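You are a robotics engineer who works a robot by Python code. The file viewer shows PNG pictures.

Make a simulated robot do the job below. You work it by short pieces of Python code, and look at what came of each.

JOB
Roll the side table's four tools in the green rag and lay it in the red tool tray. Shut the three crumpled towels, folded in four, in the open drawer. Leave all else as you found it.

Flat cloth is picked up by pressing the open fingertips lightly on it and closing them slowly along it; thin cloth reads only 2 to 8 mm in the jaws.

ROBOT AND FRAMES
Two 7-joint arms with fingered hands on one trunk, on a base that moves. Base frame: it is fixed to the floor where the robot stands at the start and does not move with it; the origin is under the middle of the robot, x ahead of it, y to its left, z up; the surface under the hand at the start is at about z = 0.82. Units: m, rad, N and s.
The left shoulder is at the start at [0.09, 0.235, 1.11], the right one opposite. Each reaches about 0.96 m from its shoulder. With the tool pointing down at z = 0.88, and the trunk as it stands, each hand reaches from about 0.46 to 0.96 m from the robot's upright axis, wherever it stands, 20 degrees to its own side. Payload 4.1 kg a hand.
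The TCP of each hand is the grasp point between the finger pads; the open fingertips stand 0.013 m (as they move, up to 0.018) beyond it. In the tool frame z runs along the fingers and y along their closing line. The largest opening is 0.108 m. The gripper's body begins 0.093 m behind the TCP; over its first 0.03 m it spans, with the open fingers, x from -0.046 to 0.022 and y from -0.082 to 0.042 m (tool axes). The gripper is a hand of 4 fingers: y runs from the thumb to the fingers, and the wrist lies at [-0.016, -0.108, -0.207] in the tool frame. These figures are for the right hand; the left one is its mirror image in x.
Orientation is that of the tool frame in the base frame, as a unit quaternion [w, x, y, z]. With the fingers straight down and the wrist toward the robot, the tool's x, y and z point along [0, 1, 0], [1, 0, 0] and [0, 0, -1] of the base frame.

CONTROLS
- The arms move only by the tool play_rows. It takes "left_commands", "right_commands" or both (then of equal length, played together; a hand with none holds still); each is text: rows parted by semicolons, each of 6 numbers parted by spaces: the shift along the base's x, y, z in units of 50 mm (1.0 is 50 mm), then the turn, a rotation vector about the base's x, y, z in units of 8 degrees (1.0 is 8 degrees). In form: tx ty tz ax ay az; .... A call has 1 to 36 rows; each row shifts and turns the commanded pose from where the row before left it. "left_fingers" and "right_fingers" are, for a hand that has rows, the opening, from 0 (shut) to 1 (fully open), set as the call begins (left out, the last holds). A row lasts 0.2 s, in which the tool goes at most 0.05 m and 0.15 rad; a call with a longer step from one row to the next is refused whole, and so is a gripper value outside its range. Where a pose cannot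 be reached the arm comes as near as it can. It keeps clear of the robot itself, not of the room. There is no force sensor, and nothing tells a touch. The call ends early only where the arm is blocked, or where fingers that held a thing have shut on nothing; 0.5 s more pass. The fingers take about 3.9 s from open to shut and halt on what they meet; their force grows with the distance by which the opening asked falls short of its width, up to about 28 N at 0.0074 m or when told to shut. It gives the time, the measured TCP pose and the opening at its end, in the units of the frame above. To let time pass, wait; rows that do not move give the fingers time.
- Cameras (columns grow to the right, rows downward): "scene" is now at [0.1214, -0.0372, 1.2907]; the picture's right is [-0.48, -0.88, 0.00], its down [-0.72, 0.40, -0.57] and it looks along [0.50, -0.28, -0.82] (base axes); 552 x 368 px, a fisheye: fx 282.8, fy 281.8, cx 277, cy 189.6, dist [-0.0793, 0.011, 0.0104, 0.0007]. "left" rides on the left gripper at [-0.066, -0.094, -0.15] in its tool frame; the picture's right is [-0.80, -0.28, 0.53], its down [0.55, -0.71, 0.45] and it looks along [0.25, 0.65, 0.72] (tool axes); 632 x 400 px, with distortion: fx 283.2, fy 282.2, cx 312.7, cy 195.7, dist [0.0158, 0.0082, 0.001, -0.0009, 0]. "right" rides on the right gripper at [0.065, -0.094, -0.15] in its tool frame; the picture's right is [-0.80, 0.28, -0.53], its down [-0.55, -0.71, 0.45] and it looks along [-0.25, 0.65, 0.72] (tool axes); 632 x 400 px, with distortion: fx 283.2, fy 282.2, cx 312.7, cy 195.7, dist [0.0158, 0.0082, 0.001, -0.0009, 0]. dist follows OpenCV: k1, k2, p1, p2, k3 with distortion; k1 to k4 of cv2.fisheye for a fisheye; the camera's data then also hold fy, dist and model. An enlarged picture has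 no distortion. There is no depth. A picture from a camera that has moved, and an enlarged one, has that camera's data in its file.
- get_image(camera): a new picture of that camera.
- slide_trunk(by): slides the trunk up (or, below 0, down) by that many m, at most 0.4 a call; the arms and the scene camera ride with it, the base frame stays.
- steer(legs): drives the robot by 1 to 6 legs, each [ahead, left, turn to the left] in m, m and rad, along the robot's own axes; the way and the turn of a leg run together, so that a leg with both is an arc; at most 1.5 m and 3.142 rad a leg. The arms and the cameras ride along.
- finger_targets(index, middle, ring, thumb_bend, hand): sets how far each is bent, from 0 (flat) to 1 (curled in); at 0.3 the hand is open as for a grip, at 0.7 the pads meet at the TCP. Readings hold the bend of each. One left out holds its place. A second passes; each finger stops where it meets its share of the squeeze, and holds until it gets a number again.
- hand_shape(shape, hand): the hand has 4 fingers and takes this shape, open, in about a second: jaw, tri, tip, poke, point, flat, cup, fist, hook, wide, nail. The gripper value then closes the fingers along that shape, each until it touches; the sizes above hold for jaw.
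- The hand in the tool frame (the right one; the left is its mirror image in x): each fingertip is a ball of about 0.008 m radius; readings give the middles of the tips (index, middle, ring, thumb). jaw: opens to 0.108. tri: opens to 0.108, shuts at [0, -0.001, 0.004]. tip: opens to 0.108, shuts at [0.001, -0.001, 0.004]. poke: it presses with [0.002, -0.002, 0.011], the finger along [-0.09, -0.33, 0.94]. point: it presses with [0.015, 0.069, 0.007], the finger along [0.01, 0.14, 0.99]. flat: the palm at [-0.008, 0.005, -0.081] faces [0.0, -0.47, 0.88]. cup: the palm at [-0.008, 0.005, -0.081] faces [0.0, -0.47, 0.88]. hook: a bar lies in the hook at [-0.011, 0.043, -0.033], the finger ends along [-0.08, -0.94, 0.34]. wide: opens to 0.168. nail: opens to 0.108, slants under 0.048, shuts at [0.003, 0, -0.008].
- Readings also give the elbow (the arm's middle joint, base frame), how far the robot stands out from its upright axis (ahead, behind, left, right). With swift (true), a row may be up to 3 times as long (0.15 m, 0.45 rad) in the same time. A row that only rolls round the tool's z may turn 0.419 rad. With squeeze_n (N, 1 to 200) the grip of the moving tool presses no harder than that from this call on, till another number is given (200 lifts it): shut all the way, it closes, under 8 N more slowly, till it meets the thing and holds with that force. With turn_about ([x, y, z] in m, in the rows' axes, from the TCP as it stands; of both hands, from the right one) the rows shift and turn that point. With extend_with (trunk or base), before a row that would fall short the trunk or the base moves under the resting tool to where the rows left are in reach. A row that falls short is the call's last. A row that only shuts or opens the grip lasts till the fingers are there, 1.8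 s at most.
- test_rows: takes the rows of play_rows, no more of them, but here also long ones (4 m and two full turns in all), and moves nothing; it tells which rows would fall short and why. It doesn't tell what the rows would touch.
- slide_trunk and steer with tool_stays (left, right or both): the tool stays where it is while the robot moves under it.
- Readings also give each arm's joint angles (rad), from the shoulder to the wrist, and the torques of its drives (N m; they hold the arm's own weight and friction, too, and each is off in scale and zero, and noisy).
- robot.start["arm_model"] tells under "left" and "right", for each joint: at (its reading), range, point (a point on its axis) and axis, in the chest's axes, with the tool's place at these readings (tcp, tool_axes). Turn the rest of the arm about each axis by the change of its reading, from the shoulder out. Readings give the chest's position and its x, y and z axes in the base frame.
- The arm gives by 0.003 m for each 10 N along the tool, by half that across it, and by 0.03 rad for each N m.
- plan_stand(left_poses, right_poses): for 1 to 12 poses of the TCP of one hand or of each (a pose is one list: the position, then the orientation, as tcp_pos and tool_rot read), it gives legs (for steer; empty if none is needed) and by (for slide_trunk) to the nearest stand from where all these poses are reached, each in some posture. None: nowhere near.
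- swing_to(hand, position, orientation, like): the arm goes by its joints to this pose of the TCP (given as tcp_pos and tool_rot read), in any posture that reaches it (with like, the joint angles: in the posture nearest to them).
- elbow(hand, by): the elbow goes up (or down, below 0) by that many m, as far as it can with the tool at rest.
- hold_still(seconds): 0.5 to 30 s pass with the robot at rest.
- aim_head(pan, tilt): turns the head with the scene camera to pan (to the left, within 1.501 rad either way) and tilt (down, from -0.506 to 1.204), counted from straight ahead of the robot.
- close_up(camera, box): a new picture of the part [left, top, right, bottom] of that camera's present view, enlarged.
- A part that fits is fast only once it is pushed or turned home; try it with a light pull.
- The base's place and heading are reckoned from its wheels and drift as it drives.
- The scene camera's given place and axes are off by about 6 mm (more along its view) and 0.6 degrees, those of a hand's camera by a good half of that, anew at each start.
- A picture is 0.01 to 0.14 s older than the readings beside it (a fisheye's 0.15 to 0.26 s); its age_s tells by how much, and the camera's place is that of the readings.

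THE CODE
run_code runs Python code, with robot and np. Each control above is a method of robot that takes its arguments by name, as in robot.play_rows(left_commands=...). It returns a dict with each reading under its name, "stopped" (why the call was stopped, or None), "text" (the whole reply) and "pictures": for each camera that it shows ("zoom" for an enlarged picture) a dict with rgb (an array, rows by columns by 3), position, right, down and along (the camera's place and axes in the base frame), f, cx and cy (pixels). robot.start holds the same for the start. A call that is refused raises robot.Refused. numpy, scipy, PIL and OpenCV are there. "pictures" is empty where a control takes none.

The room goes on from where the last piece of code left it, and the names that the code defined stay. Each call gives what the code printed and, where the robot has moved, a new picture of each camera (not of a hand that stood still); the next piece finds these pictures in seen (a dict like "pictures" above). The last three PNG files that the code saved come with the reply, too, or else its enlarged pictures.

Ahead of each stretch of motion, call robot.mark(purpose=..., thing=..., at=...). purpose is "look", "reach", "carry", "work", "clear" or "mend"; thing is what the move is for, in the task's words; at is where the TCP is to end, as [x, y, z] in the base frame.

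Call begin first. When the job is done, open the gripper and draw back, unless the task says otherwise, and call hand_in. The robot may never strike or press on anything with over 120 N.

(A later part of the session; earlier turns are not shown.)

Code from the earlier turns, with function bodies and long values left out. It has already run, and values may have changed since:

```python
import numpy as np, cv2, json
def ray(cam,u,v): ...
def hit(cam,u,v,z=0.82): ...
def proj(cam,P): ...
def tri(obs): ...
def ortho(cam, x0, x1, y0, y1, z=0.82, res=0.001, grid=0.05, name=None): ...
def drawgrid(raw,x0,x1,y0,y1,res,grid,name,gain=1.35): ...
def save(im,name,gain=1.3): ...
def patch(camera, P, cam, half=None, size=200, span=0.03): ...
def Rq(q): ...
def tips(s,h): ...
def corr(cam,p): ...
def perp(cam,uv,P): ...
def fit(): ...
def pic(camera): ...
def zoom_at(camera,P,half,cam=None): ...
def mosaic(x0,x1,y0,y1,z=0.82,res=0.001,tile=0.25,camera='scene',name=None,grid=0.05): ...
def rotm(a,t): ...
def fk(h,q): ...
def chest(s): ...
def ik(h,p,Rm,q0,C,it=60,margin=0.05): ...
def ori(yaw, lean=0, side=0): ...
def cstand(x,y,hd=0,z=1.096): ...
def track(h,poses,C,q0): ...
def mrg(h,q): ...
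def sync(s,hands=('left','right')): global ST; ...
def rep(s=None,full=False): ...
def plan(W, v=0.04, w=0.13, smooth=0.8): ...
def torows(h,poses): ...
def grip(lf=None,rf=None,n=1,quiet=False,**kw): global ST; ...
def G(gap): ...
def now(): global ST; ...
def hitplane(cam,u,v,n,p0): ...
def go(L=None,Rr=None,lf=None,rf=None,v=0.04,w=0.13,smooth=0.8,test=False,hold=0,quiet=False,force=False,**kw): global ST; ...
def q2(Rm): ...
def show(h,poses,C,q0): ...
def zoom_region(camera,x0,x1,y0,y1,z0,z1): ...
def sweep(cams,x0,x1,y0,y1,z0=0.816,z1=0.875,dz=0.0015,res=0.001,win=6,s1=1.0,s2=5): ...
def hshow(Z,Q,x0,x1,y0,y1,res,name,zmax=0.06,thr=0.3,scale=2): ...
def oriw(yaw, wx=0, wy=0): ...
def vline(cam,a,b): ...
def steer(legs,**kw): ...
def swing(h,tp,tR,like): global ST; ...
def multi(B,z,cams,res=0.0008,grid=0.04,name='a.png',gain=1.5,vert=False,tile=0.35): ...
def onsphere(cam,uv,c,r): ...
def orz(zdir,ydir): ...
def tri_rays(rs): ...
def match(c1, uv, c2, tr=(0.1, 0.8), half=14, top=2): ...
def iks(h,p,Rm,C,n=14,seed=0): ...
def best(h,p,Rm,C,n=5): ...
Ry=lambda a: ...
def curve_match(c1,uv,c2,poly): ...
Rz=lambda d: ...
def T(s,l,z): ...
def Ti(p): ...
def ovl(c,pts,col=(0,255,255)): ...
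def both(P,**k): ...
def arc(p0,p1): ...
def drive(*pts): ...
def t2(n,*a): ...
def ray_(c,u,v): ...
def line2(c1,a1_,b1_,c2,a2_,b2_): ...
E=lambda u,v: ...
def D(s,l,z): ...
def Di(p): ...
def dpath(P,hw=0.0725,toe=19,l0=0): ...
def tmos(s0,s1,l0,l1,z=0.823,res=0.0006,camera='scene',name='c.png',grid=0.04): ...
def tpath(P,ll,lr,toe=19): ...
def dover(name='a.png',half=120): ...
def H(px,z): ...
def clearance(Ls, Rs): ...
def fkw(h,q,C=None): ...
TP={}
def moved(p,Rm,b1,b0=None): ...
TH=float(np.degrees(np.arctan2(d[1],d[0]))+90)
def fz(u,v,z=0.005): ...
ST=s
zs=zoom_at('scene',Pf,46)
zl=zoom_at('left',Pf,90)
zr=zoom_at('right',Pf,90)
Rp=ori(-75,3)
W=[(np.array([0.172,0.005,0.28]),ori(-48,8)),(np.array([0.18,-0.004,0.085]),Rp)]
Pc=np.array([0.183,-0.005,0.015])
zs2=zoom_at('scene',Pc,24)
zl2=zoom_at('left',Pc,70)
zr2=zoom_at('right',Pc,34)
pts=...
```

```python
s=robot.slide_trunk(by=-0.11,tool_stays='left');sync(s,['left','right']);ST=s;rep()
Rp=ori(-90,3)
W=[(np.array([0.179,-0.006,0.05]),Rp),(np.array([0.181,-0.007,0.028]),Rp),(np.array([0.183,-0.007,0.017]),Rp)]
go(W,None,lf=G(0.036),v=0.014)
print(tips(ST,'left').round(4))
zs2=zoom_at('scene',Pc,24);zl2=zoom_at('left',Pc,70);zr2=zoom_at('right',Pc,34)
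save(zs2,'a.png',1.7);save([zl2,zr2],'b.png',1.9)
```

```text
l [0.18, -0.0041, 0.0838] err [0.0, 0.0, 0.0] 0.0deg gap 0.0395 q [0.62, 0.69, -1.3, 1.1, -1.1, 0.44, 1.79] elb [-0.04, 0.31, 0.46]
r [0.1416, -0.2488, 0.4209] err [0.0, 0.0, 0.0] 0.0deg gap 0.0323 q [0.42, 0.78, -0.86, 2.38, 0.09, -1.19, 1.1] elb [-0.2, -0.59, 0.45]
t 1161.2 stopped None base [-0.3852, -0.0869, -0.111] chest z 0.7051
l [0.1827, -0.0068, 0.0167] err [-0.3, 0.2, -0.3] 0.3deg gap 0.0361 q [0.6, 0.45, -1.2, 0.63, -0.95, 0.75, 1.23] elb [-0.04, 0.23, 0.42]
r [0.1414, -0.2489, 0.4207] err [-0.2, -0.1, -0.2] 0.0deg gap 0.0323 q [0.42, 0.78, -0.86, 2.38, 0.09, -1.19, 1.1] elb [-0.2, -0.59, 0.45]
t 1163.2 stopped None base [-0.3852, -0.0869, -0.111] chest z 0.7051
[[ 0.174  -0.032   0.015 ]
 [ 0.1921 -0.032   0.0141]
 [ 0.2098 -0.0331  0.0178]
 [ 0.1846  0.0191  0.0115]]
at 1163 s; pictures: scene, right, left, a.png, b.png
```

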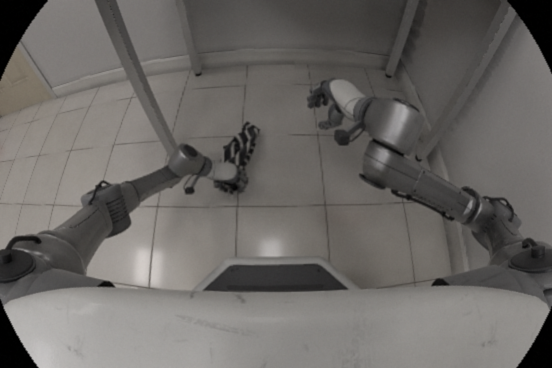

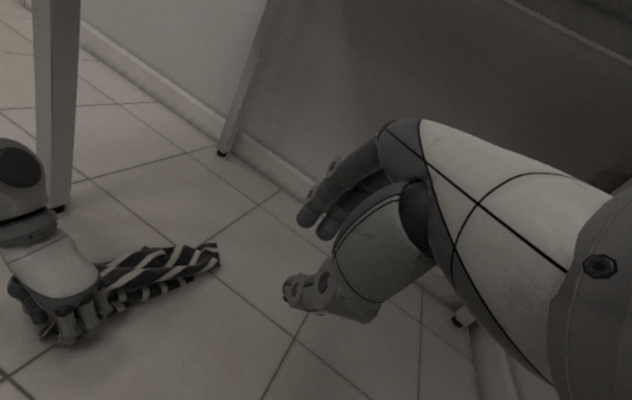

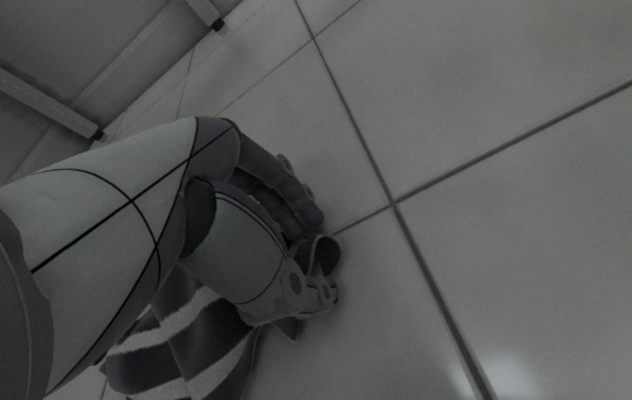

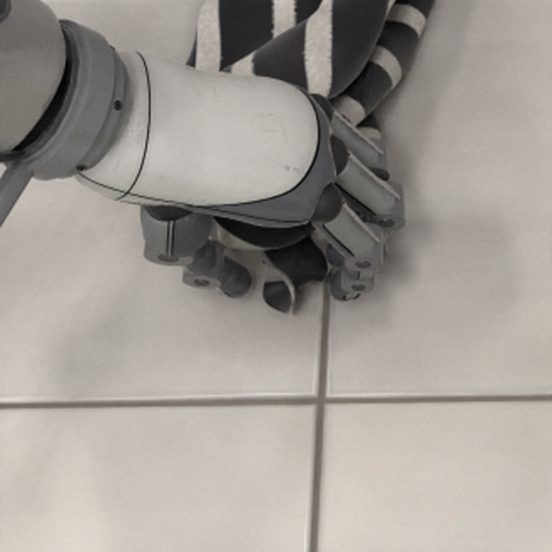

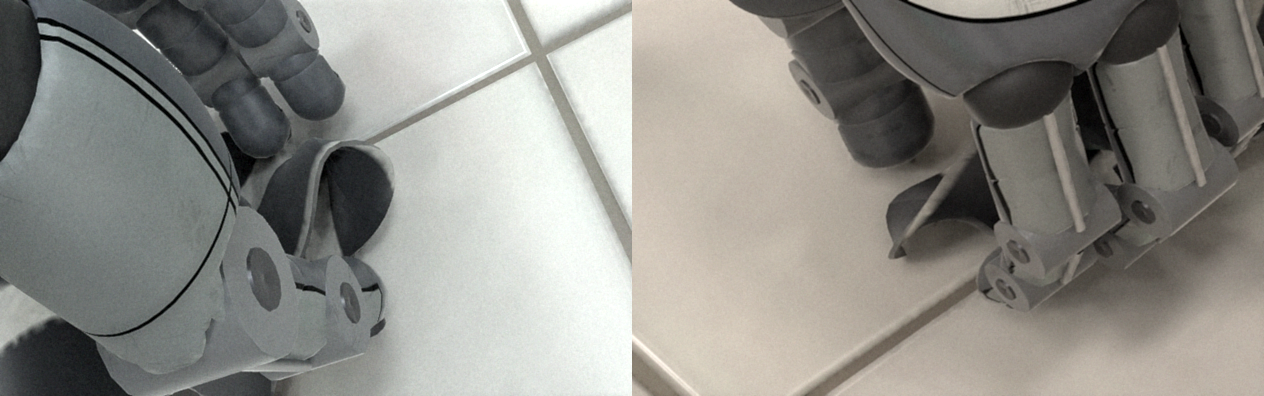

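```python
go([(np.array([0.186,-0.006,0.0143]),ori(-90,1))],None,v=0.005,quiet=True)
grip(0,None,n=1,squeeze_n=20)
robot.mark(purpose='mend',thing='black towel',at=[0.14,0.0,0.30])
go([(np.array([0.184,-0.006,0.04]),ori(-90,2)),(np.array([0.17,-0.005,0.12]),ori(-85,6))],None,v=0.02)
Pl=np.array(ST['left_tcp_pos'])
zs2=zoom_at('scene',Pl+[0.02,0,-0.03],36);zl2=zoom_at('left',Pl,80);zr2=zoom_at('right',Pl+[0.02,0,-0.03],60)
save(zs2,'a.png',1.7);save([zl2,zr2],'b.png',1.9)
```

```text
l [0.1856, -0.0065, 0.015] err [-0.4, -0.5, 0.7] 0.3deg gap 0.0 q [0.62, 0.44, -1.23, 0.63, -0.98, 0.73, 1.27] elb [-0.04, 0.23, 0.42]
   tips [[-0.0127, 0.0007, 0.0039], [0.0086, 0.002, 0.0042], [0.0268, 0.0006, 0.0003], [-0.0005, -0.0057, 0.0041]] bend [0.71, 0.71, 0.72, 0.7] tq [19.48, 6.52, 2.37, 3.99, 0.76, 0.19, 0.06]
r [0.1414, -0.2489, 0.4207] err [-0.2, -0.1, -0.2] 0.0deg gap 0.0323 q [0.42, 0.78, -0.86, 2.38, 0.09, -1.19, 1.1] elb [-0.2, -0.59, 0.45]
   tips [[0.0084, 0.0252, 0.0044], [-0.0097, 0.0255, 0.0038], [-0.0276, 0.0256, 0.0005], [-0.0018, -0.0258, 0.0027]] bend [0.57, 0.57, 0.57, 0.58] tq [12.52, 7.61, 6.68, 5.84, -1.42, 0.69, 0.12]
t 1166.9 stopped None base [-0.3852, -0.0869, -0.111] chest z 0.7051
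l [0.1694, -0.0053, 0.1195] err [-0.6, -0.3, -0.5] 0.4deg gap 0.0 q [0.62, 0.74, -1.26, 1.18, -1.06, 0.57, 1.64] elb [-0.04, 0.33, 0.48]
r [0.1414, -0.2488, 0.4206] err [-0.2, 0.0, -0.3] 0.0deg gap 0.0323 q [0.42, 0.78, -0.86, 2.38, 0.09, -1.19, 1.1] elb [-0.2, -0.59, 0.45]
t 1169.0 stopped None base [-0.3852, -0.0869, -0.111] chest z 0.705
at 1169 s; pictures: scene, left, a.png, b.png
```

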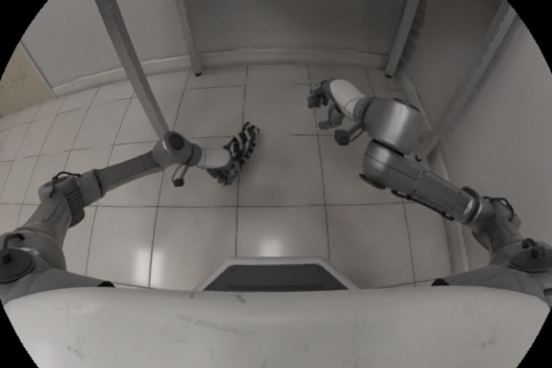

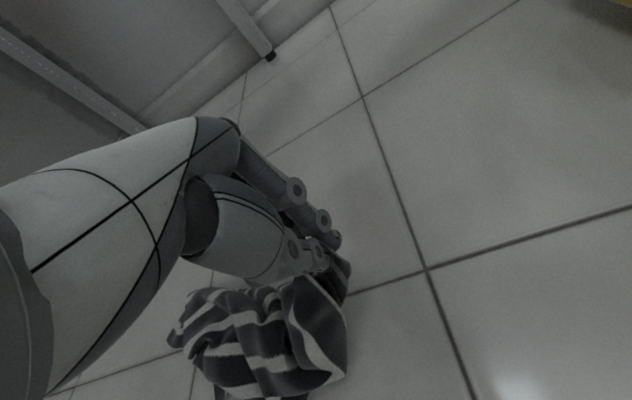

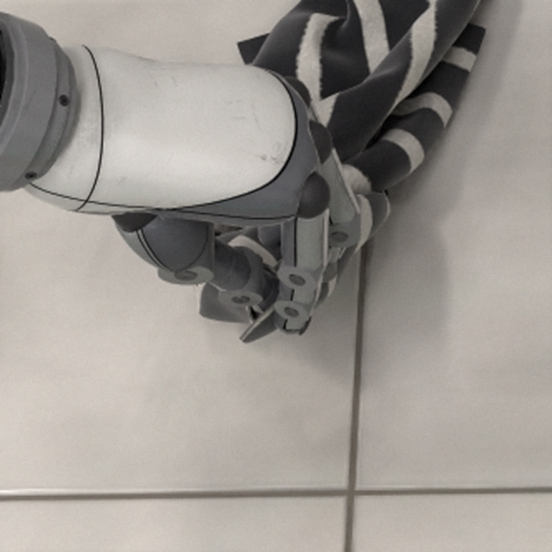

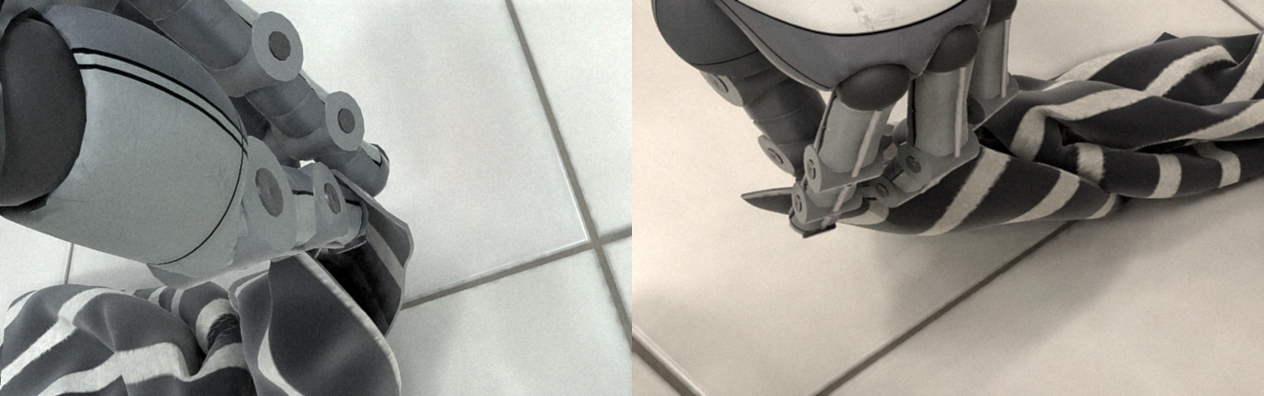

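```python
robot.mark(purpose='mend',thing='black towel',at=T(-0.13,0.12,0.76).tolist())
W=[(T(-0.125,0.125,0.35),ori(-65,12)),(T(-0.125,0.12,0.58),ori(-45,18)),(T(-0.115,0.12,0.76),ori(-35,22))]
show('left',W,chest(ST),np.array(ST['left_joint angles']))
go(W,None,v=0.035)
print(ST['stands out'],ST['left_fingertips'])
Pl=np.array(ST['left_tcp_pos'])
zs2=zoom_at('scene',Pl+[0.0,0,-0.2],110);zl2=zoom_at('left',Pl,80);zr2=zoom_at('right',Pl+[0.0,0,-0.25],190)
save(zs2,'a.png',1.7);save([zl2,zr2],'b.png',1.9)
```

```text
l [ 0.16 -0.01  0.35] err 0.000 [ 1.13  1.18 -1.62  1.85 -1.47  0.18  2.79] elb [0.   0.4  0.69]
l [ 0.16 -0.01  0.58] err 0.000 [ 2.14  1.34 -2.47  2.36 -0.16 -0.38  2.08] elb [-0.05  0.39  0.92]
l [ 0.17 -0.01  0.76] err 0.000 [ 2.59  1.43 -2.37  2.44  0.85 -0.51  1.51] elb [-0.14  0.39  0.98]
l [0.1711, -0.011, 0.7595] err [-0.2, 0.1, -0.5] 0.4deg gap 0.0 q [2.29, 1.51, -1.95, 2.48, 1.0, -0.69, 1.35] elb [-0.11, 0.41, 0.94]
r [0.1415, -0.2487, 0.4206] err [-0.1, 0.1, -0.3] 0.0deg gap 0.0323 q [0.42, 0.78, -0.86, 2.38, 0.09, -1.19, 1.1] elb [-0.2, -0.59, 0.45]
t 1174.7 stopped None base [-0.3852, -0.0869, -0.111] chest z 0.7053
[0.6, 0.29, 0.61, 0.56] [[-0.0129, 0.002, 0.0037], [0.0075, 0.0025, 0.0062], [0.0268, 0.0006, 0.0003], [-0.0017, -0.0039, 0.004]]
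at 1175 s; pictures: scene, left, a.png, b.png
```

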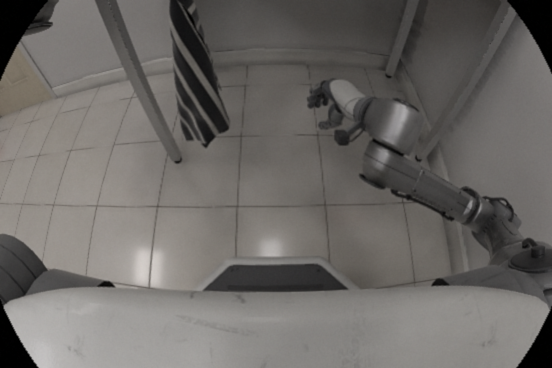

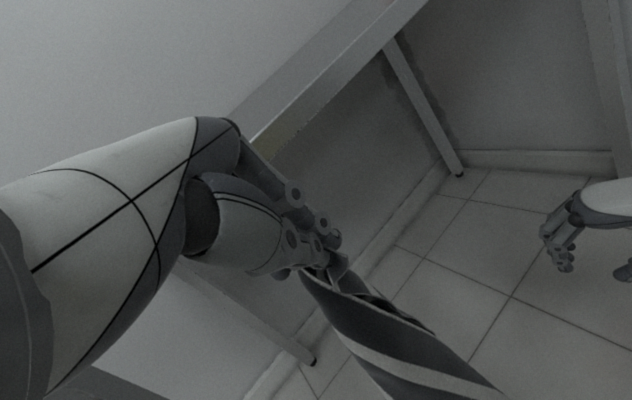

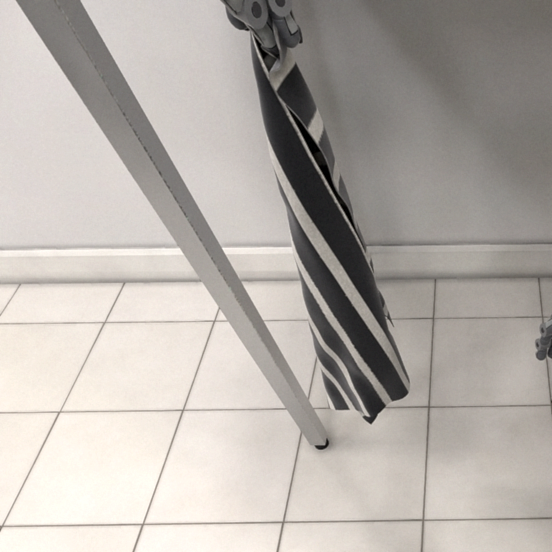

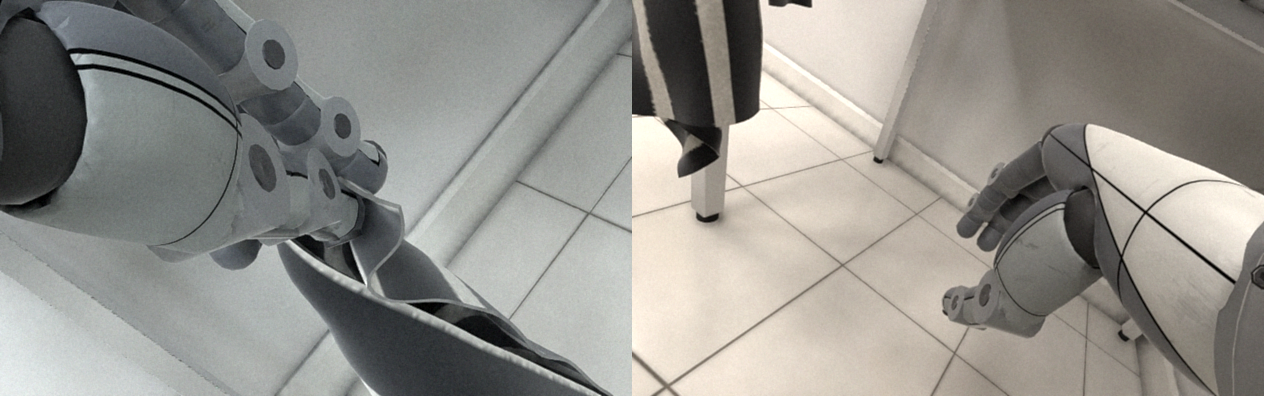

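```python
robot.mark(purpose='mend',thing='black towel',at=T(0.10,0.12,1.27).tolist())
s=robot.slide_trunk(by=0.4);sync(s,['left','right']);ST=s
s=robot.slide_trunk(by=0.11);sync(s,['left','right']);ST=s;rep()
W=[(T(-0.07,0.12,1.30),ori(-35,22)),(T(0.04,0.12,1.31),ori(-35,24)),(T(0.11,0.12,1.30),ori(-35,25))]
go(W,None,v=0.022,squeeze_n=13)
s=robot.aim_head(pan=0.05,tilt=0.55);ST=s
print(ST['left_fingertips'])
Pl=np.array(ST['left_tcp_pos'])
zs2=zoom_at('scene',Pl+[0.0,0,-0.2],95);zl2=zoom_at('left',Pl,80);zr2=zoom_at('right',Pl+[0.0,0,-0.25],190)
save(cv2.resize(zs2['rgb'],None,fx=1.6,fy=1.6),'a.png',1.7);save([zl2,zr2],'b.png',1.9)
```

```text
l [0.1725, -0.0108, 1.269] err [0.0, 0.0, 0.0] 0.0deg gap 0.0 q [2.31, 1.5, -1.98, 2.48, 0.98, -0.68, 1.36] elb [-0.11, 0.41, 1.45]
r [0.1423, -0.248, 0.9299] err [0.0, 0.0, 0.0] 0.0deg gap 0.0323 q [0.42, 0.77, -0.87, 2.38, 0.09, -1.19, 1.1] elb [-0.2, -0.59, 0.96]
t 1182.2 stopped None base [-0.3852, -0.0869, -0.111] chest z 1.2157
l [0.3943, -0.0336, 1.3007] err [-1.0, -0.4, 0.7] 0.1deg gap 0.0 q [2.17, 1.13, -2.01, 1.77, 1.31, -0.36, 0.97] elb [-0.01, 0.31, 1.47]
r [0.1416, -0.2492, 0.9309] err [-0.7, -1.2, 1.0] 0.2deg gap 0.0323 q [0.42, 0.78, -0.86, 2.38, 0.09, -1.19, 1.1] elb [-0.2, -0.59, 0.96]
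t 1185.4 stopped None base [-0.3852, -0.0869, -0.111] chest z 1.2154
[[-0.0104, 0.0033, 0.0052], [0.0097, 0.0023, 0.0058], [0.0268, 0.0006, 0.0003], [-0.0012, -0.0064, 0.0045]]
at 1187 s; pictures: scene, right, left, a.png, b.png
```

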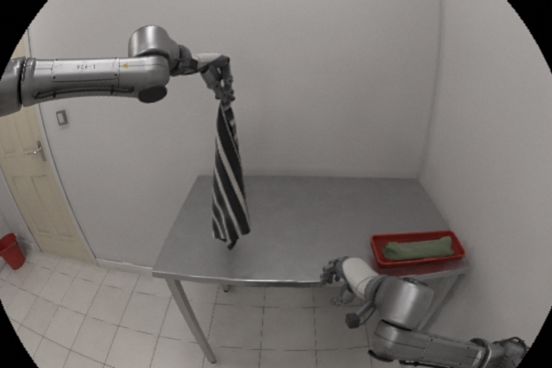

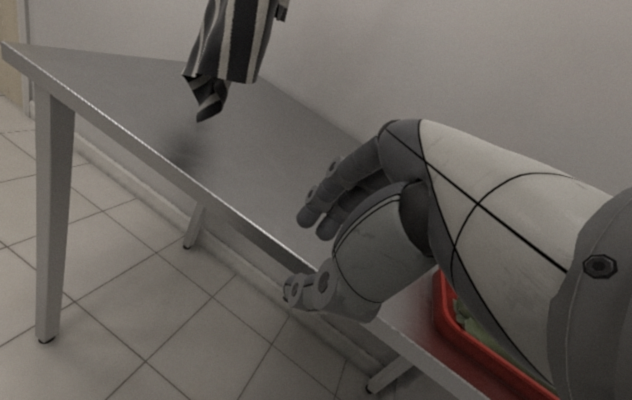

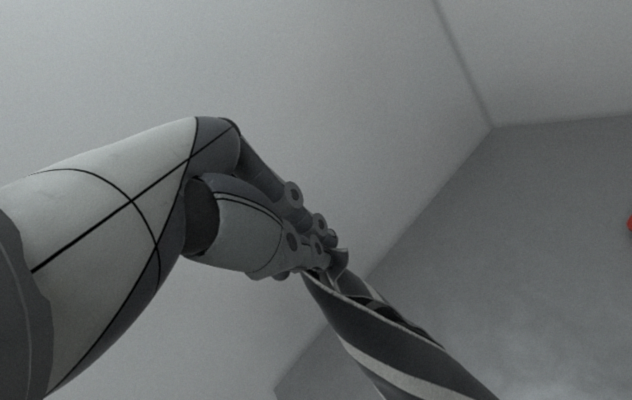

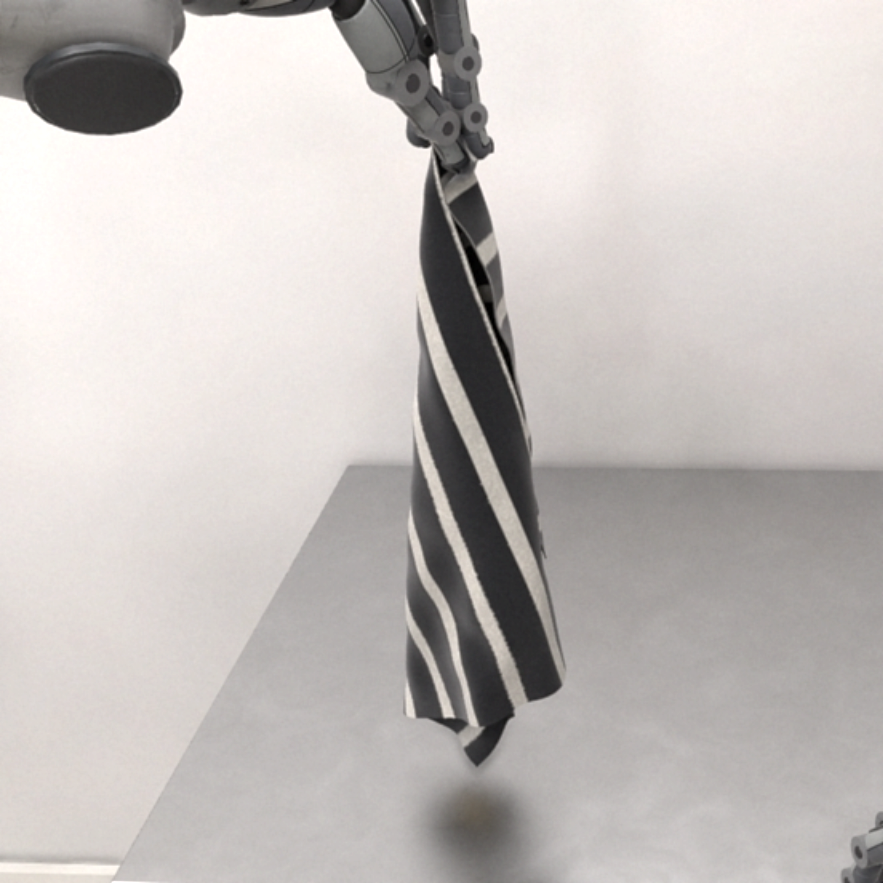

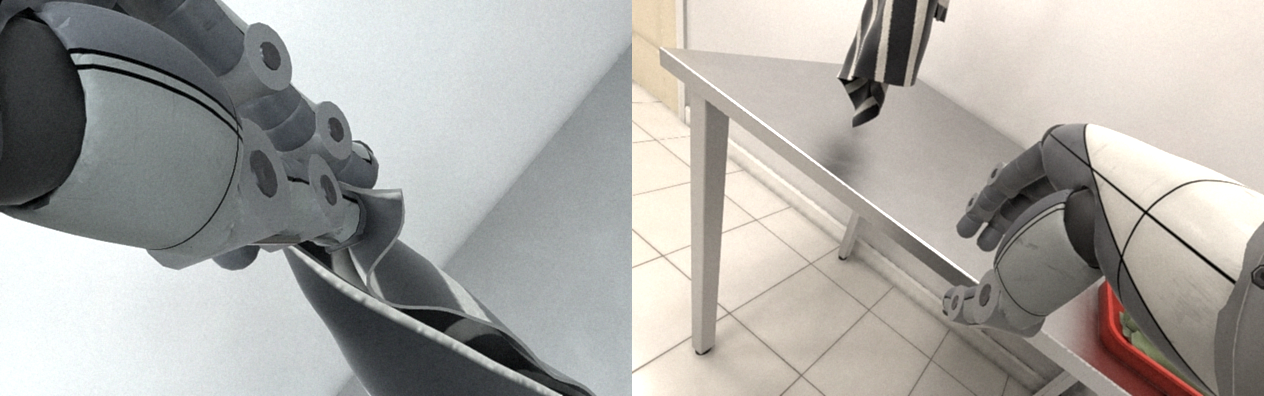

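```python
WL=[(T(0.105,0.12,1.28),ori(-30,20,-20)),(T(0.10,0.12,1.26),ori(-22,15,-42))]
WR=[(T(-0.07,-0.125,0.97),ori(3,10,40)),(T(0.03,-0.10,1.0),ori(TH,0,78))]
show('left',WL,chest(ST),np.array(ST['left_joint angles']));show('right',WR,chest(ST),np.array(ST['right_joint angles']))
robot.mark(purpose='reach',thing='black towel',at=T(0.13,0.07,0.99).tolist())
go(WL,WR,rf=G(0.035),v=0.025,w=0.1,hold=3)
print(ST['left_fingertips'])
Pl=np.array(ST['left_tcp_pos'])
zs2=zoom_at('scene',Pl+[0.0,0,-0.2],85);zl2=zoom_at('left',Pl,100);zr2=zoom_at('right',Pl+[0.0,0,-0.25],190)
save(cv2.resize(zs2['rgb'],None,fx=1.6,fy=1.6),'a.png',1.7);save([zl2,zr2],'b.png',1.9)
```

```text
l [ 0.39 -0.03  1.28] err 0.000 [ 2.02  1.14 -1.78  1.62  2.03 -0.43  0.45] elb [0.01 0.32 1.43]
l [ 0.39 -0.03  1.26] err 0.000 [ 1.78  1.17 -1.51  1.55  2.29 -0.48  0.39] elb [0.02 0.34 1.38]
r [ 0.19 -0.26  0.97] err 0.000 [ 0.47  0.87 -0.64  2.21  0.71 -0.84  1.18] elb [-0.19 -0.62  1.  ]
r [ 0.29 -0.24  1.  ] err 0.000 [ 0.55  0.72 -0.57  1.83  1.26 -0.44  1.12] elb [-0.15 -0.58  0.98]
l [0.3846, -0.0321, 1.2608] err [-0.7, 0.1, 0.8] 0.3deg gap 0.0 q [1.8, 1.18, -1.54, 1.57, 2.31, -0.47, 0.39] elb [0.02, 0.35, 1.38]
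r [0.2937, -0.245, 1.0004] err [-0.4, -0.7, 0.4] 0.5deg gap 0.0323 q [0.52, 0.7, -0.53, 1.85, 1.22, -0.48, 1.13] elb [-0.15, -0.57, 0.98]
t 1191.7 stopped None base [-0.3852, -0.0869, -0.111] chest z 1.2156
[[-0.0107, 0.0032, 0.004], [0.0097, 0.0023, 0.0058], [0.0268, 0.0006, 0.0003], [-0.0012, -0.0064, 0.0045]]
at 1192 s; pictures: scene, right, left, a.png, b.png
```

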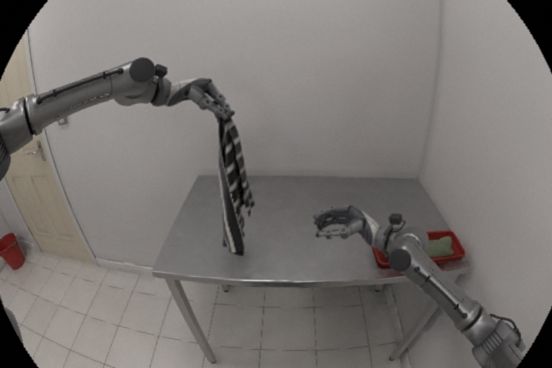

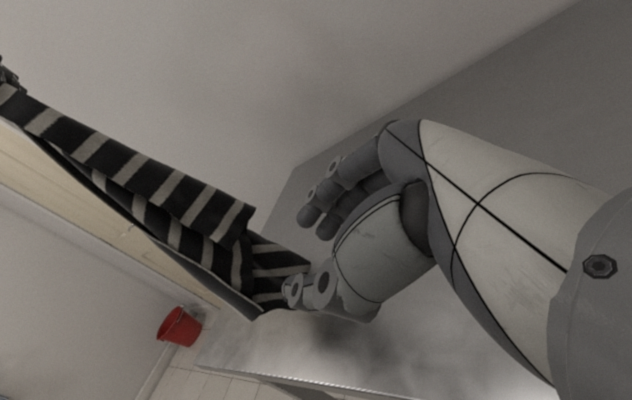

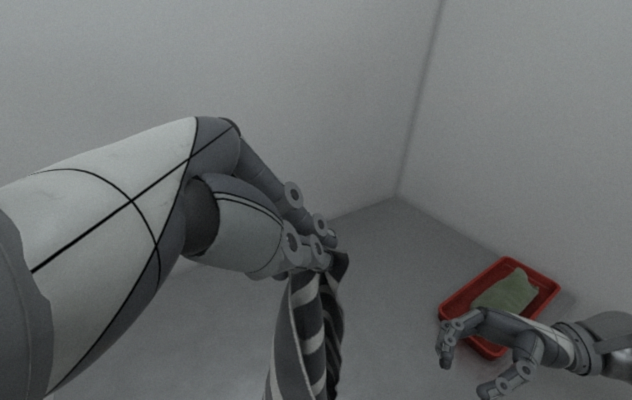

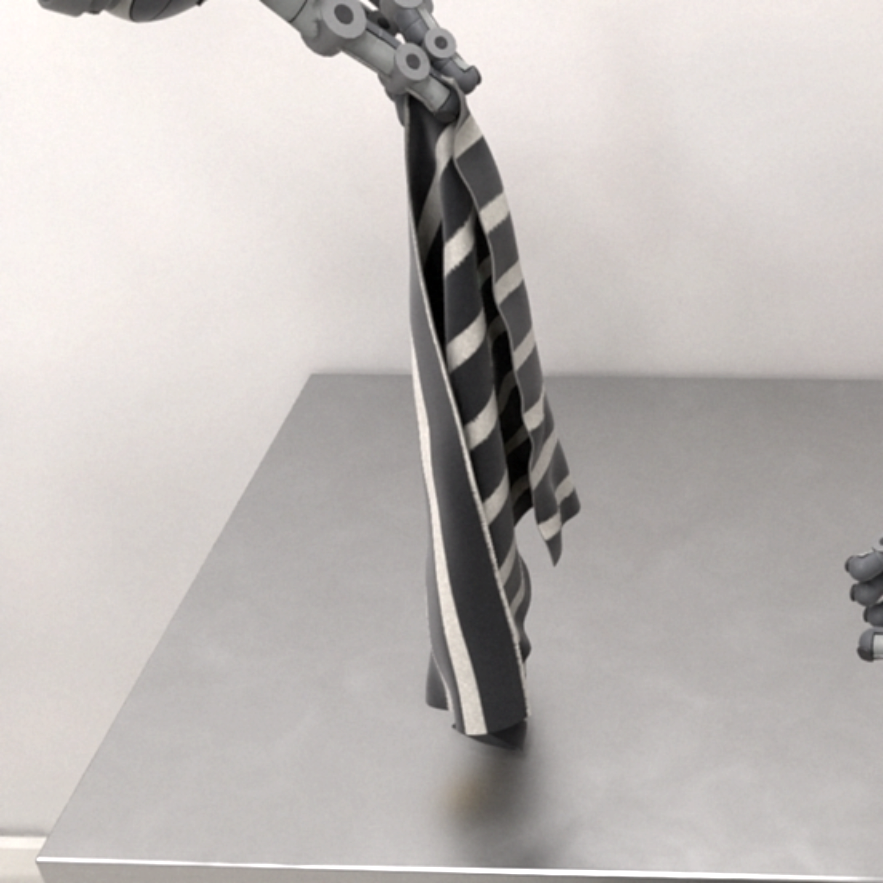

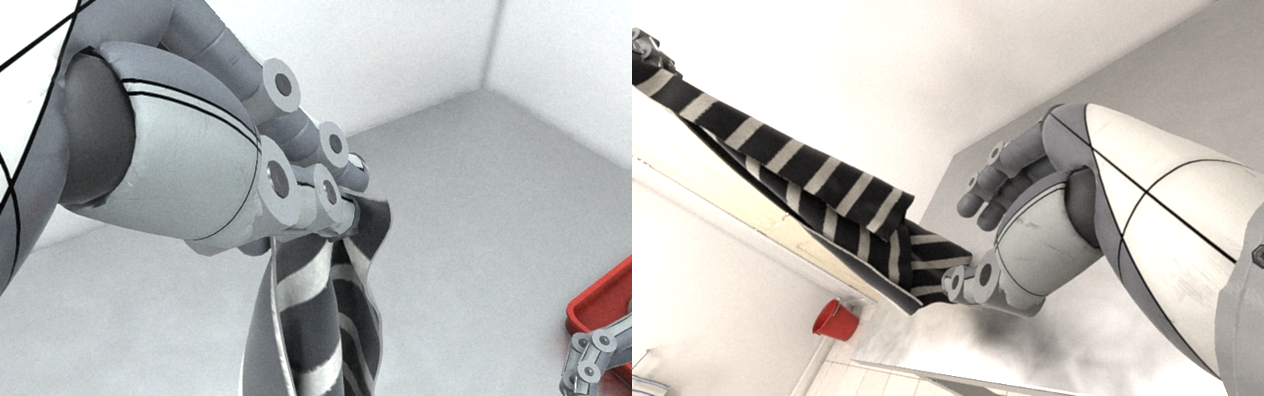

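```python
p,e=tri([(zs2,556/1.6,567/1.6),(zr2,261,243)]);print(Ti(p),e)
zs3=zoom_at('scene',p+[0,0.02,0.03],32);zr3=zoom_at('right',p+[0,0.02,0.03],70)
save(zs3,'a.png',1.9);save(cv2.resize(zr3['rgb'],None,fx=1.5,fy=1.5),'b.png',2.2)
```

```text
[0.0882 0.0802 0.9792] [0.0016, 0.0016]
at 1192 s; pictures: a.png, b.png
```

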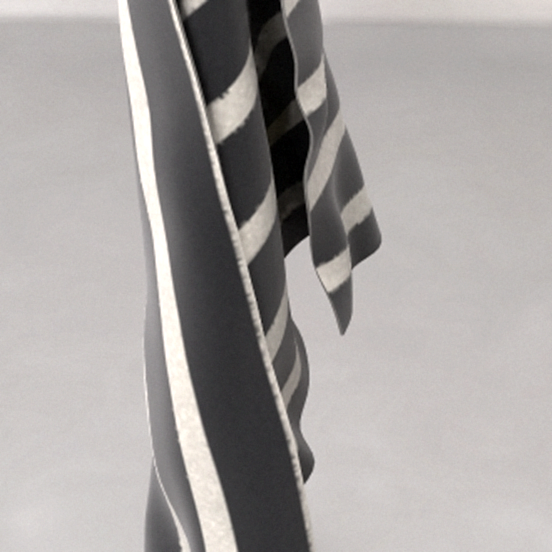

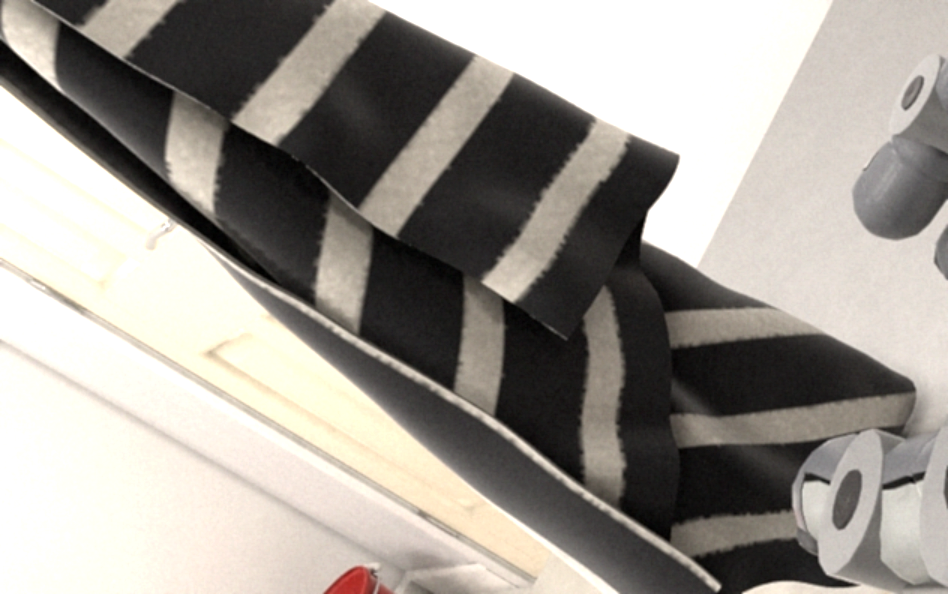

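```python
k=1.5
pts={'c2':((342,335),(566,339)),'s7 edge low':((327,293),(515,303)),'s7 edge up':((316,268),(483,280)),'s6 edge low':((309,212),(394,238)),'s6 edge up':((306,185),(358,208)),'s5 low':((305,117),(275,146)),'fold bottom':((381,240),(678,158)),'s7 fold':((369,205),(612,130)),'s6 fold':((343,124),(495,65)),'selv mid':((352,285),(620,255))}
for n,(a,b) in pts.items():
    p,e=tri([(zs3,*a),(zr3,b[0]/k,b[1]/k)]);TP[n]=p;print(n,Ti(p),e)
# selvage flap and the inner fold
selv_r=[(170/k,220/k),(280/k,292/k),(400/k,365/k),(500/k,425/k),(600/k,505/k),(718/k,590/k)]
for uv in ((215,165),(240,255),(268,360),(295,460)): 
    p,e,_=curve_match(zs3,uv,zr3,selv_r);print('selvage',Ti(p),e)
for a,b in (((272,205),(350,215)),((287,310),(482,285))): 
    p,e=tri([(zs3,*a),(zr3,b[0]/k,b[1]/k)]);print('inner?',Ti(p),e)
for a,b in (((243,245),(338,318)),((268,350),(476,402))): 
    p,e=tri([(zs3,*a),(zr3,b[0]/k,b[1]/k)]);print('inner front?',Ti(p),e)
```

```text
c2 [0.0833 0.0823 0.9849] [0.0003, 0.0003]
s7 edge low [0.0855 0.0869 1.002 ] [0.0002, 0.0002]
s7 edge up [0.087  0.0904 1.0122] [0.0004, 0.0004]
s6 edge low [0.0823 0.0905 1.0393] [0.0001, 0.0001]
s6 edge up [0.0829 0.0907 1.051 ] [0.0008, 0.0008]
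s5 low [0.0834 0.0893 1.0776] [0.0003, 0.0003]
fold bottom [0.1491 0.0743 0.9836] [0.0028, 0.0028]
s7 fold [0.1427 0.077  1.0052] [0.0035, 0.0035]
s6 fold [0.139  0.084  1.0439] [0.0036, 0.0036]
selv mid [0.1154 0.0823 0.9835] [0.0001, 0.0001]
selvage [0.0638 0.1177 1.07  ] [0.0002, 0.0002]
selvage [0.0624 0.1115 1.035 ] [0.0001, 0.0001]
selvage [0.0619 0.1054 0.99  ] [0.0002, 0.0002]
selvage [0.0557 0.0978 0.949 ] [0.0001, 0.0001]
inner? [0.0828 0.1021 1.0471] [0.0046, 0.0046]
inner? [0.0855 0.1004 1.0035] [0.0077, 0.0077]
inner front? [0.0645 0.1111 1.036 ] [0.0012, 0.0012]
inner front? [0.0639 0.1059 0.9915] [0.0008, 0.0008]
at 1192 s; pictures: none, as the robot has not moved
```

```python
WL=[(T(0.11,0.125,1.21),ori(-5,13,-48)),(T(0.105,0.10,1.185),ori(12,11,-54)),(T(0.08,0.04,1.185),ori(25,10,-58))]
WR=[(T(0.01,-0.11,0.98),ori(-15,0,80)),(T(-0.01,-0.115,0.96),ori(-28,0,83)),(T(-0.03,-0.11,0.95),ori(-42,0,85))]
show('left',WL,chest(ST),np.array(ST['left_joint angles']));show('right',WR+[(T(0.08,0.0,0.93),ori(-55,0,87)),(T(0.08,0.0,0.93),ori(-80,0,87))],chest(ST),np.array(ST['right_joint angles']))
go(WL,WR,v=0.02,test=True)
```

```text
l [ 0.4  -0.03  1.21] err 0.000 [ 2.16  1.06 -2.29  1.75  2.18  0.14  0.92] elb [0.   0.29 1.46]
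l [ 0.39 -0.05  1.18] err 0.010 [ 2.3   0.82 -2.52  1.83  2.81  0.46  0.73] elb [0.01 0.2  1.5 ]
l [ 0.36 -0.11  1.18] err 0.080 [ 2.31  0.71 -2.52  1.89  2.81  0.65  0.89] elb [0.01 0.16 1.5 ]
r [ 0.27 -0.25  0.98] err 0.000 [ 0.36  0.59 -0.48  1.92  0.8  -0.46  1.4 ] elb [-0.2  -0.54  0.92]
r [ 0.25 -0.26  0.96] err 0.000 [ 0.17  0.32 -0.36  1.99  0.38 -0.52  1.51] elb [-0.26 -0.45  0.86]
r [ 0.23 -0.25  0.95] err 0.000 [ 0.02 -0.01 -0.3   2.01 -0.01 -0.53  1.52] elb [-0.3  -0.33  0.83]
r [ 0.35 -0.15  0.93] err 0.000 [ 0.29 -0.26 -0.21  1.32 -1.33 -0.3   2.7 ] elb [-0.2  -0.24  0.87]
r [ 0.35 -0.15  0.93] err 0.017 [ 0.43 -0.21 -0.49  1.19 -1.4  -1.02  2.95] elb [-0.16 -0.25  0.89]
11 rows: every row is in reach
at 1192 s; pictures: scene
```

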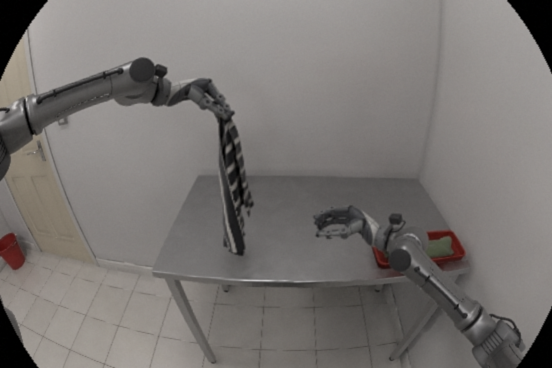

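```python
WR=[(T(0.015,-0.11,0.985),ori(-12,0,79)),(T(0.0,-0.12,0.97),ori(-20,0,81)),(T(-0.015,-0.125,0.955),ori(-28,0,83))]
go(WL,WR,v=0.016,w=0.08,hold=3)
print(ST['left_fingertips'])
Pl=np.array(ST['left_tcp_pos'])
zs2=zoom_at('scene',Pl+[0.0,0,-0.2],80);zl2=zoom_at('left',Pl,100);zr2=zoom_at('right',Pl+[0.0,0,-0.25],150)
save(cv2.resize(zs2['rgb'],None,fx=1.6,fy=1.6),'a.png',1.7);save([zl2,zr2],'b.png',1.9)
```

```text
l [0.356, -0.1102, 1.1859] err [-1.6, -0.3, 0.9] 0.3deg gap 0.0 q [1.05, 0.79, -0.87, 2.03, 0.27, -1.22, 2.21] elb [0.06, 0.3, 1.12]
r [0.2467, -0.2655, 0.9554] err [-0.1, -0.7, 0.4] 0.3deg gap 0.0323 q [0.14, 0.29, -0.31, 2.02, 0.45, -0.56, 1.41] elb [-0.27, -0.44, 0.85]
t 1196.9 stopped None base [-0.3852, -0.0869, -0.111] chest z 1.2143
[[-0.011, 0.0026, 0.0043], [0.0089, 0.0023, 0.0055], [0.0268, 0.0006, 0.0003], [-0.0012, -0.0064, 0.0045]]
at 1197 s; pictures: scene, right, left, a.png, b.png
```

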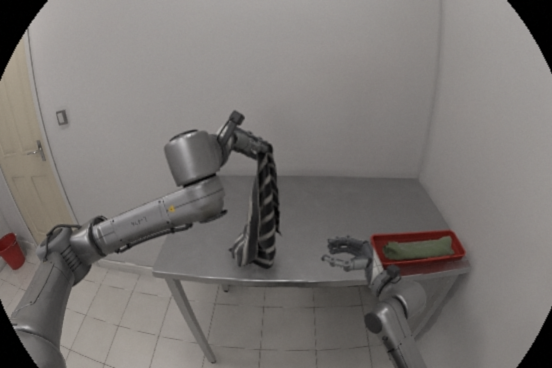

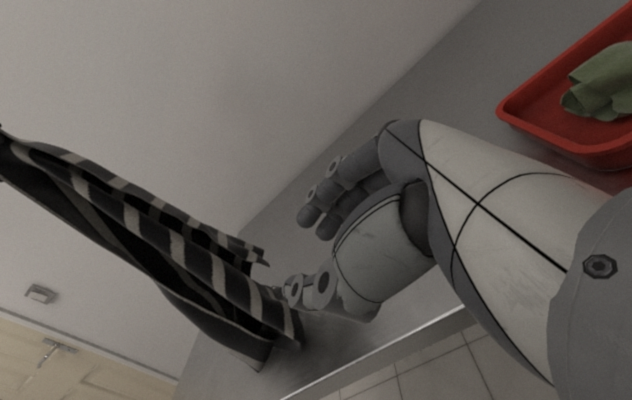

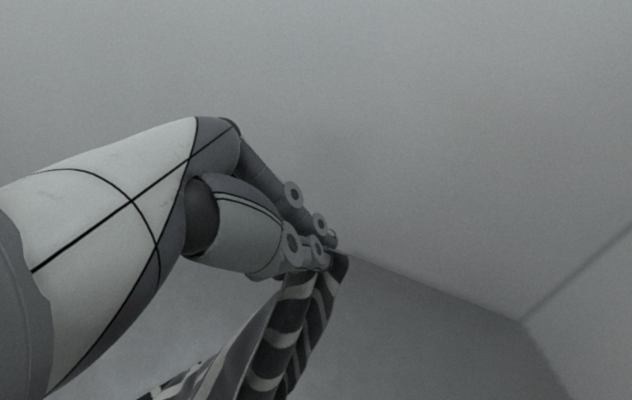

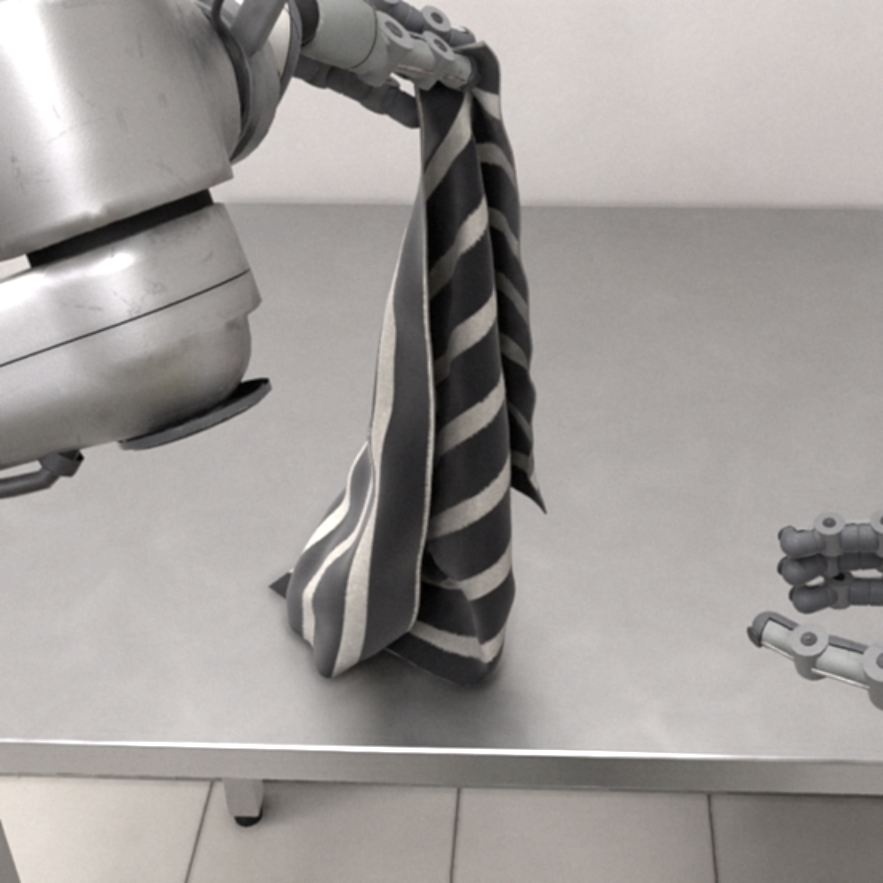

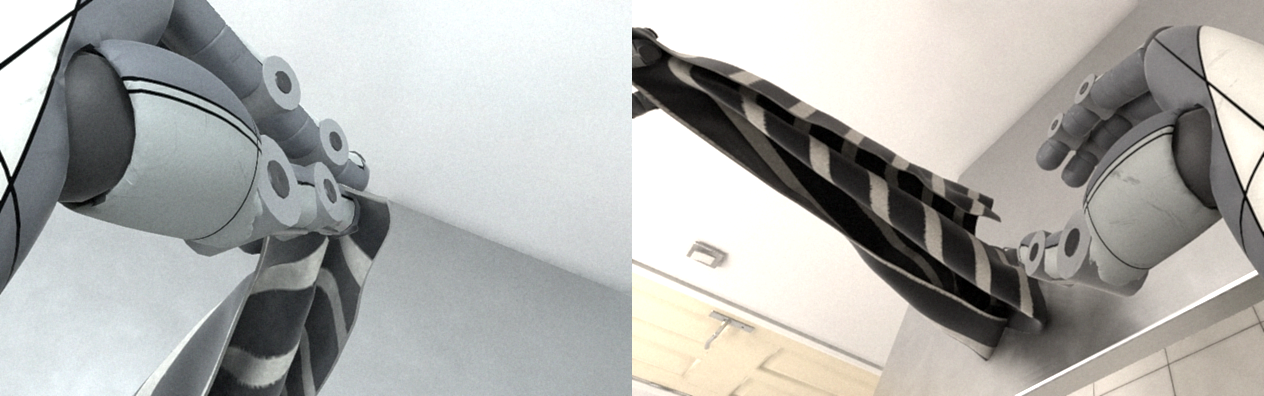

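```python
p,e=tri([(zs2,547/1.6,514/1.6),(zr2,369,220)]);print(Ti(p),e)
zs3=zoom_at('scene',p+[0,0.02,0.02],28);zr3=zoom_at('right',p+[0,0.02,0.02],50);zl3=zoom_at('left',p+[0,0.02,0.02],60)
save(zs3,'a.png',2.0);save(cv2.resize(zr3['rgb'],None,fx=1.5,fy=1.5),'b.png',2.4)
print(proj(pic('left'),p))
```

```text
[ 0.0878 -0.008   0.9136] [0.001, 0.001]
[[269.19524377 439.73616661]]
at 1198 s; pictures: a.png, b.png
```

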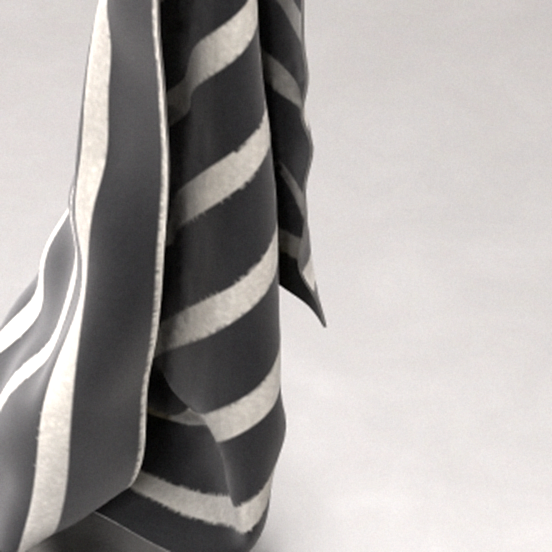

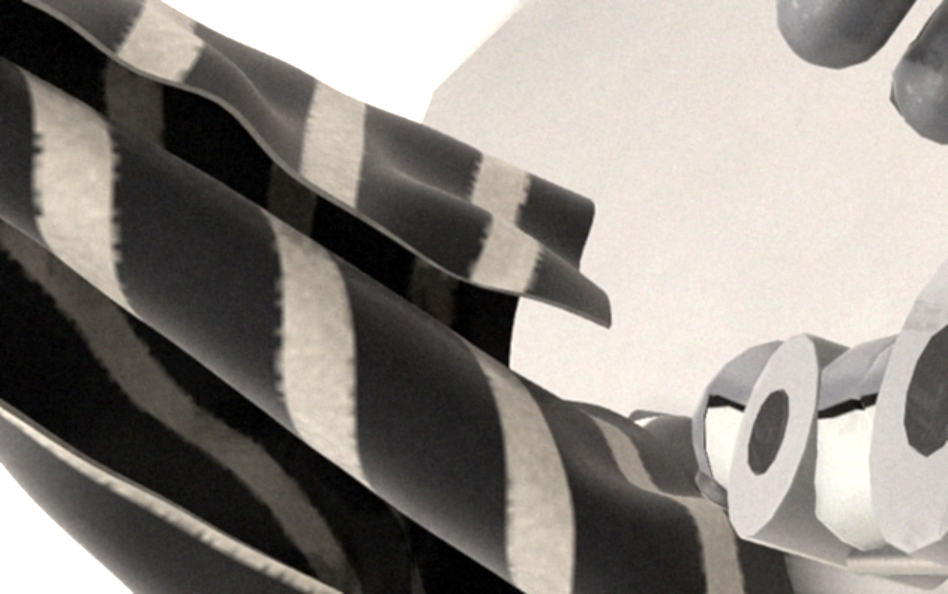

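```python
pts={'c2':((325,327),(610,327)),'s7 low':((316,290),(520,295)),'s7 up':((310,262),(473,280)),'s6 low':((308,195),(355,208)),'s6 up':((311,168),(301,176)),'s5 low':((305,113),(182,82))}
for n,(a,b) in pts.items():
    p,e=tri([(zs3,*a),(zr3,b[0]/k,b[1]/k)]);TP[n]=p;print(n,Ti(p),e)
selvb=[(610/k,327/k),(608/k,295/k),(580/k,268/k),(586/k,240/k),(594/k,205/k)]
for uv in ((318,312),(305,299),(293,292),(281,285)):
    p,e,q=curve_match(zs3,uv,zr3,selvb);print('bottom edge',Ti(p),e,q*k)
print('bottom edge by height',[Ti(hit(zr3,u/k,v/k,0.913)).tolist() for u,v in ((608,295),(580,268),(594,205),(517,297),(510,365))])
# front fold: tangent rays in the horizontal plane
for z_ in (0.90,0.93,0.96):
    print(z_,'scene right silhouette',[Ti(hit(zs3,u,v,z_)).tolist() for u,v in ((277,240),(281,330),(283,400))])
for a,b in (((277,255),(275,225)),((280,375),(490,362)),((200,322),(325,440))):
    p,e=tri([(zs3,*a),(zr3,b[0]/k,b[1]/k)]);print('front fold',Ti(p),e)
print(Ti(zr3['position']),Ti(zs3['position']))
```

```text
c2 [ 0.0815 -0.0049  0.9127] [0.0002, 0.0002]
s7 low [ 0.0798 -0.0013  0.9318] [0.0003, 0.0003]
s7 up [0.0813 0.0016 0.9418] [0.0022, 0.0022]
s6 low [0.0839 0.0031 0.9692] [0.004, 0.004]
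s6 up [0.0831 0.0023 0.9816] [0.0046, 0.0046]
s5 low [0.086  0.0037 1.0067] [0.0023, 0.0023]
bottom edge [ 0.0897 -0.0024  0.912 ] [0.0001, 0.0001] [609. 306.]
bottom edge [0.0981 0.0035 0.911 ] [0.0, 0.0] [604.5 291. ]
bottom edge [0.1047 0.0081 0.91  ] [0.0001, 0.0001] [600. 288.]
bottom edge [0.1103 0.0127 0.908 ] [0.0, 0.0] [595.5 283.5]
bottom edge by height [[0.0924, -0.0018, 0.913], [0.1106, 0.0122, 0.913], [0.131, 0.0128, 0.913], [0.1204, 0.0377, 0.913], [0.0965, 0.0322, 0.913]]
0.9 scene right silhouette [[0.1471, 0.0158, 0.9], [0.0931, 0.0124, 0.9], [0.055, 0.0103, 0.9]]
0.93 scene right silhouette [[0.111, 0.0143, 0.93], [0.06, 0.011, 0.93], [0.0241, 0.009, 0.93]]
0.96 scene right silhouette [[0.075, 0.0127, 0.96], [0.027, 0.0096, 0.96], [-0.0069, 0.0077, 0.96]]
front fold [0.0632 0.0086 0.9727] [0.0082, 0.0082]
front fold [0.0589 0.0075 0.9236] [0.0113, 0.0113]
front fold [0.0584 0.0388 0.9404] [0.0044, 0.0044]
[-0.1556 -0.2205  1.0395] [-0.5061 -0.0128  1.4436]
at 1198 s; pictures: none, as the robot has not moved
```

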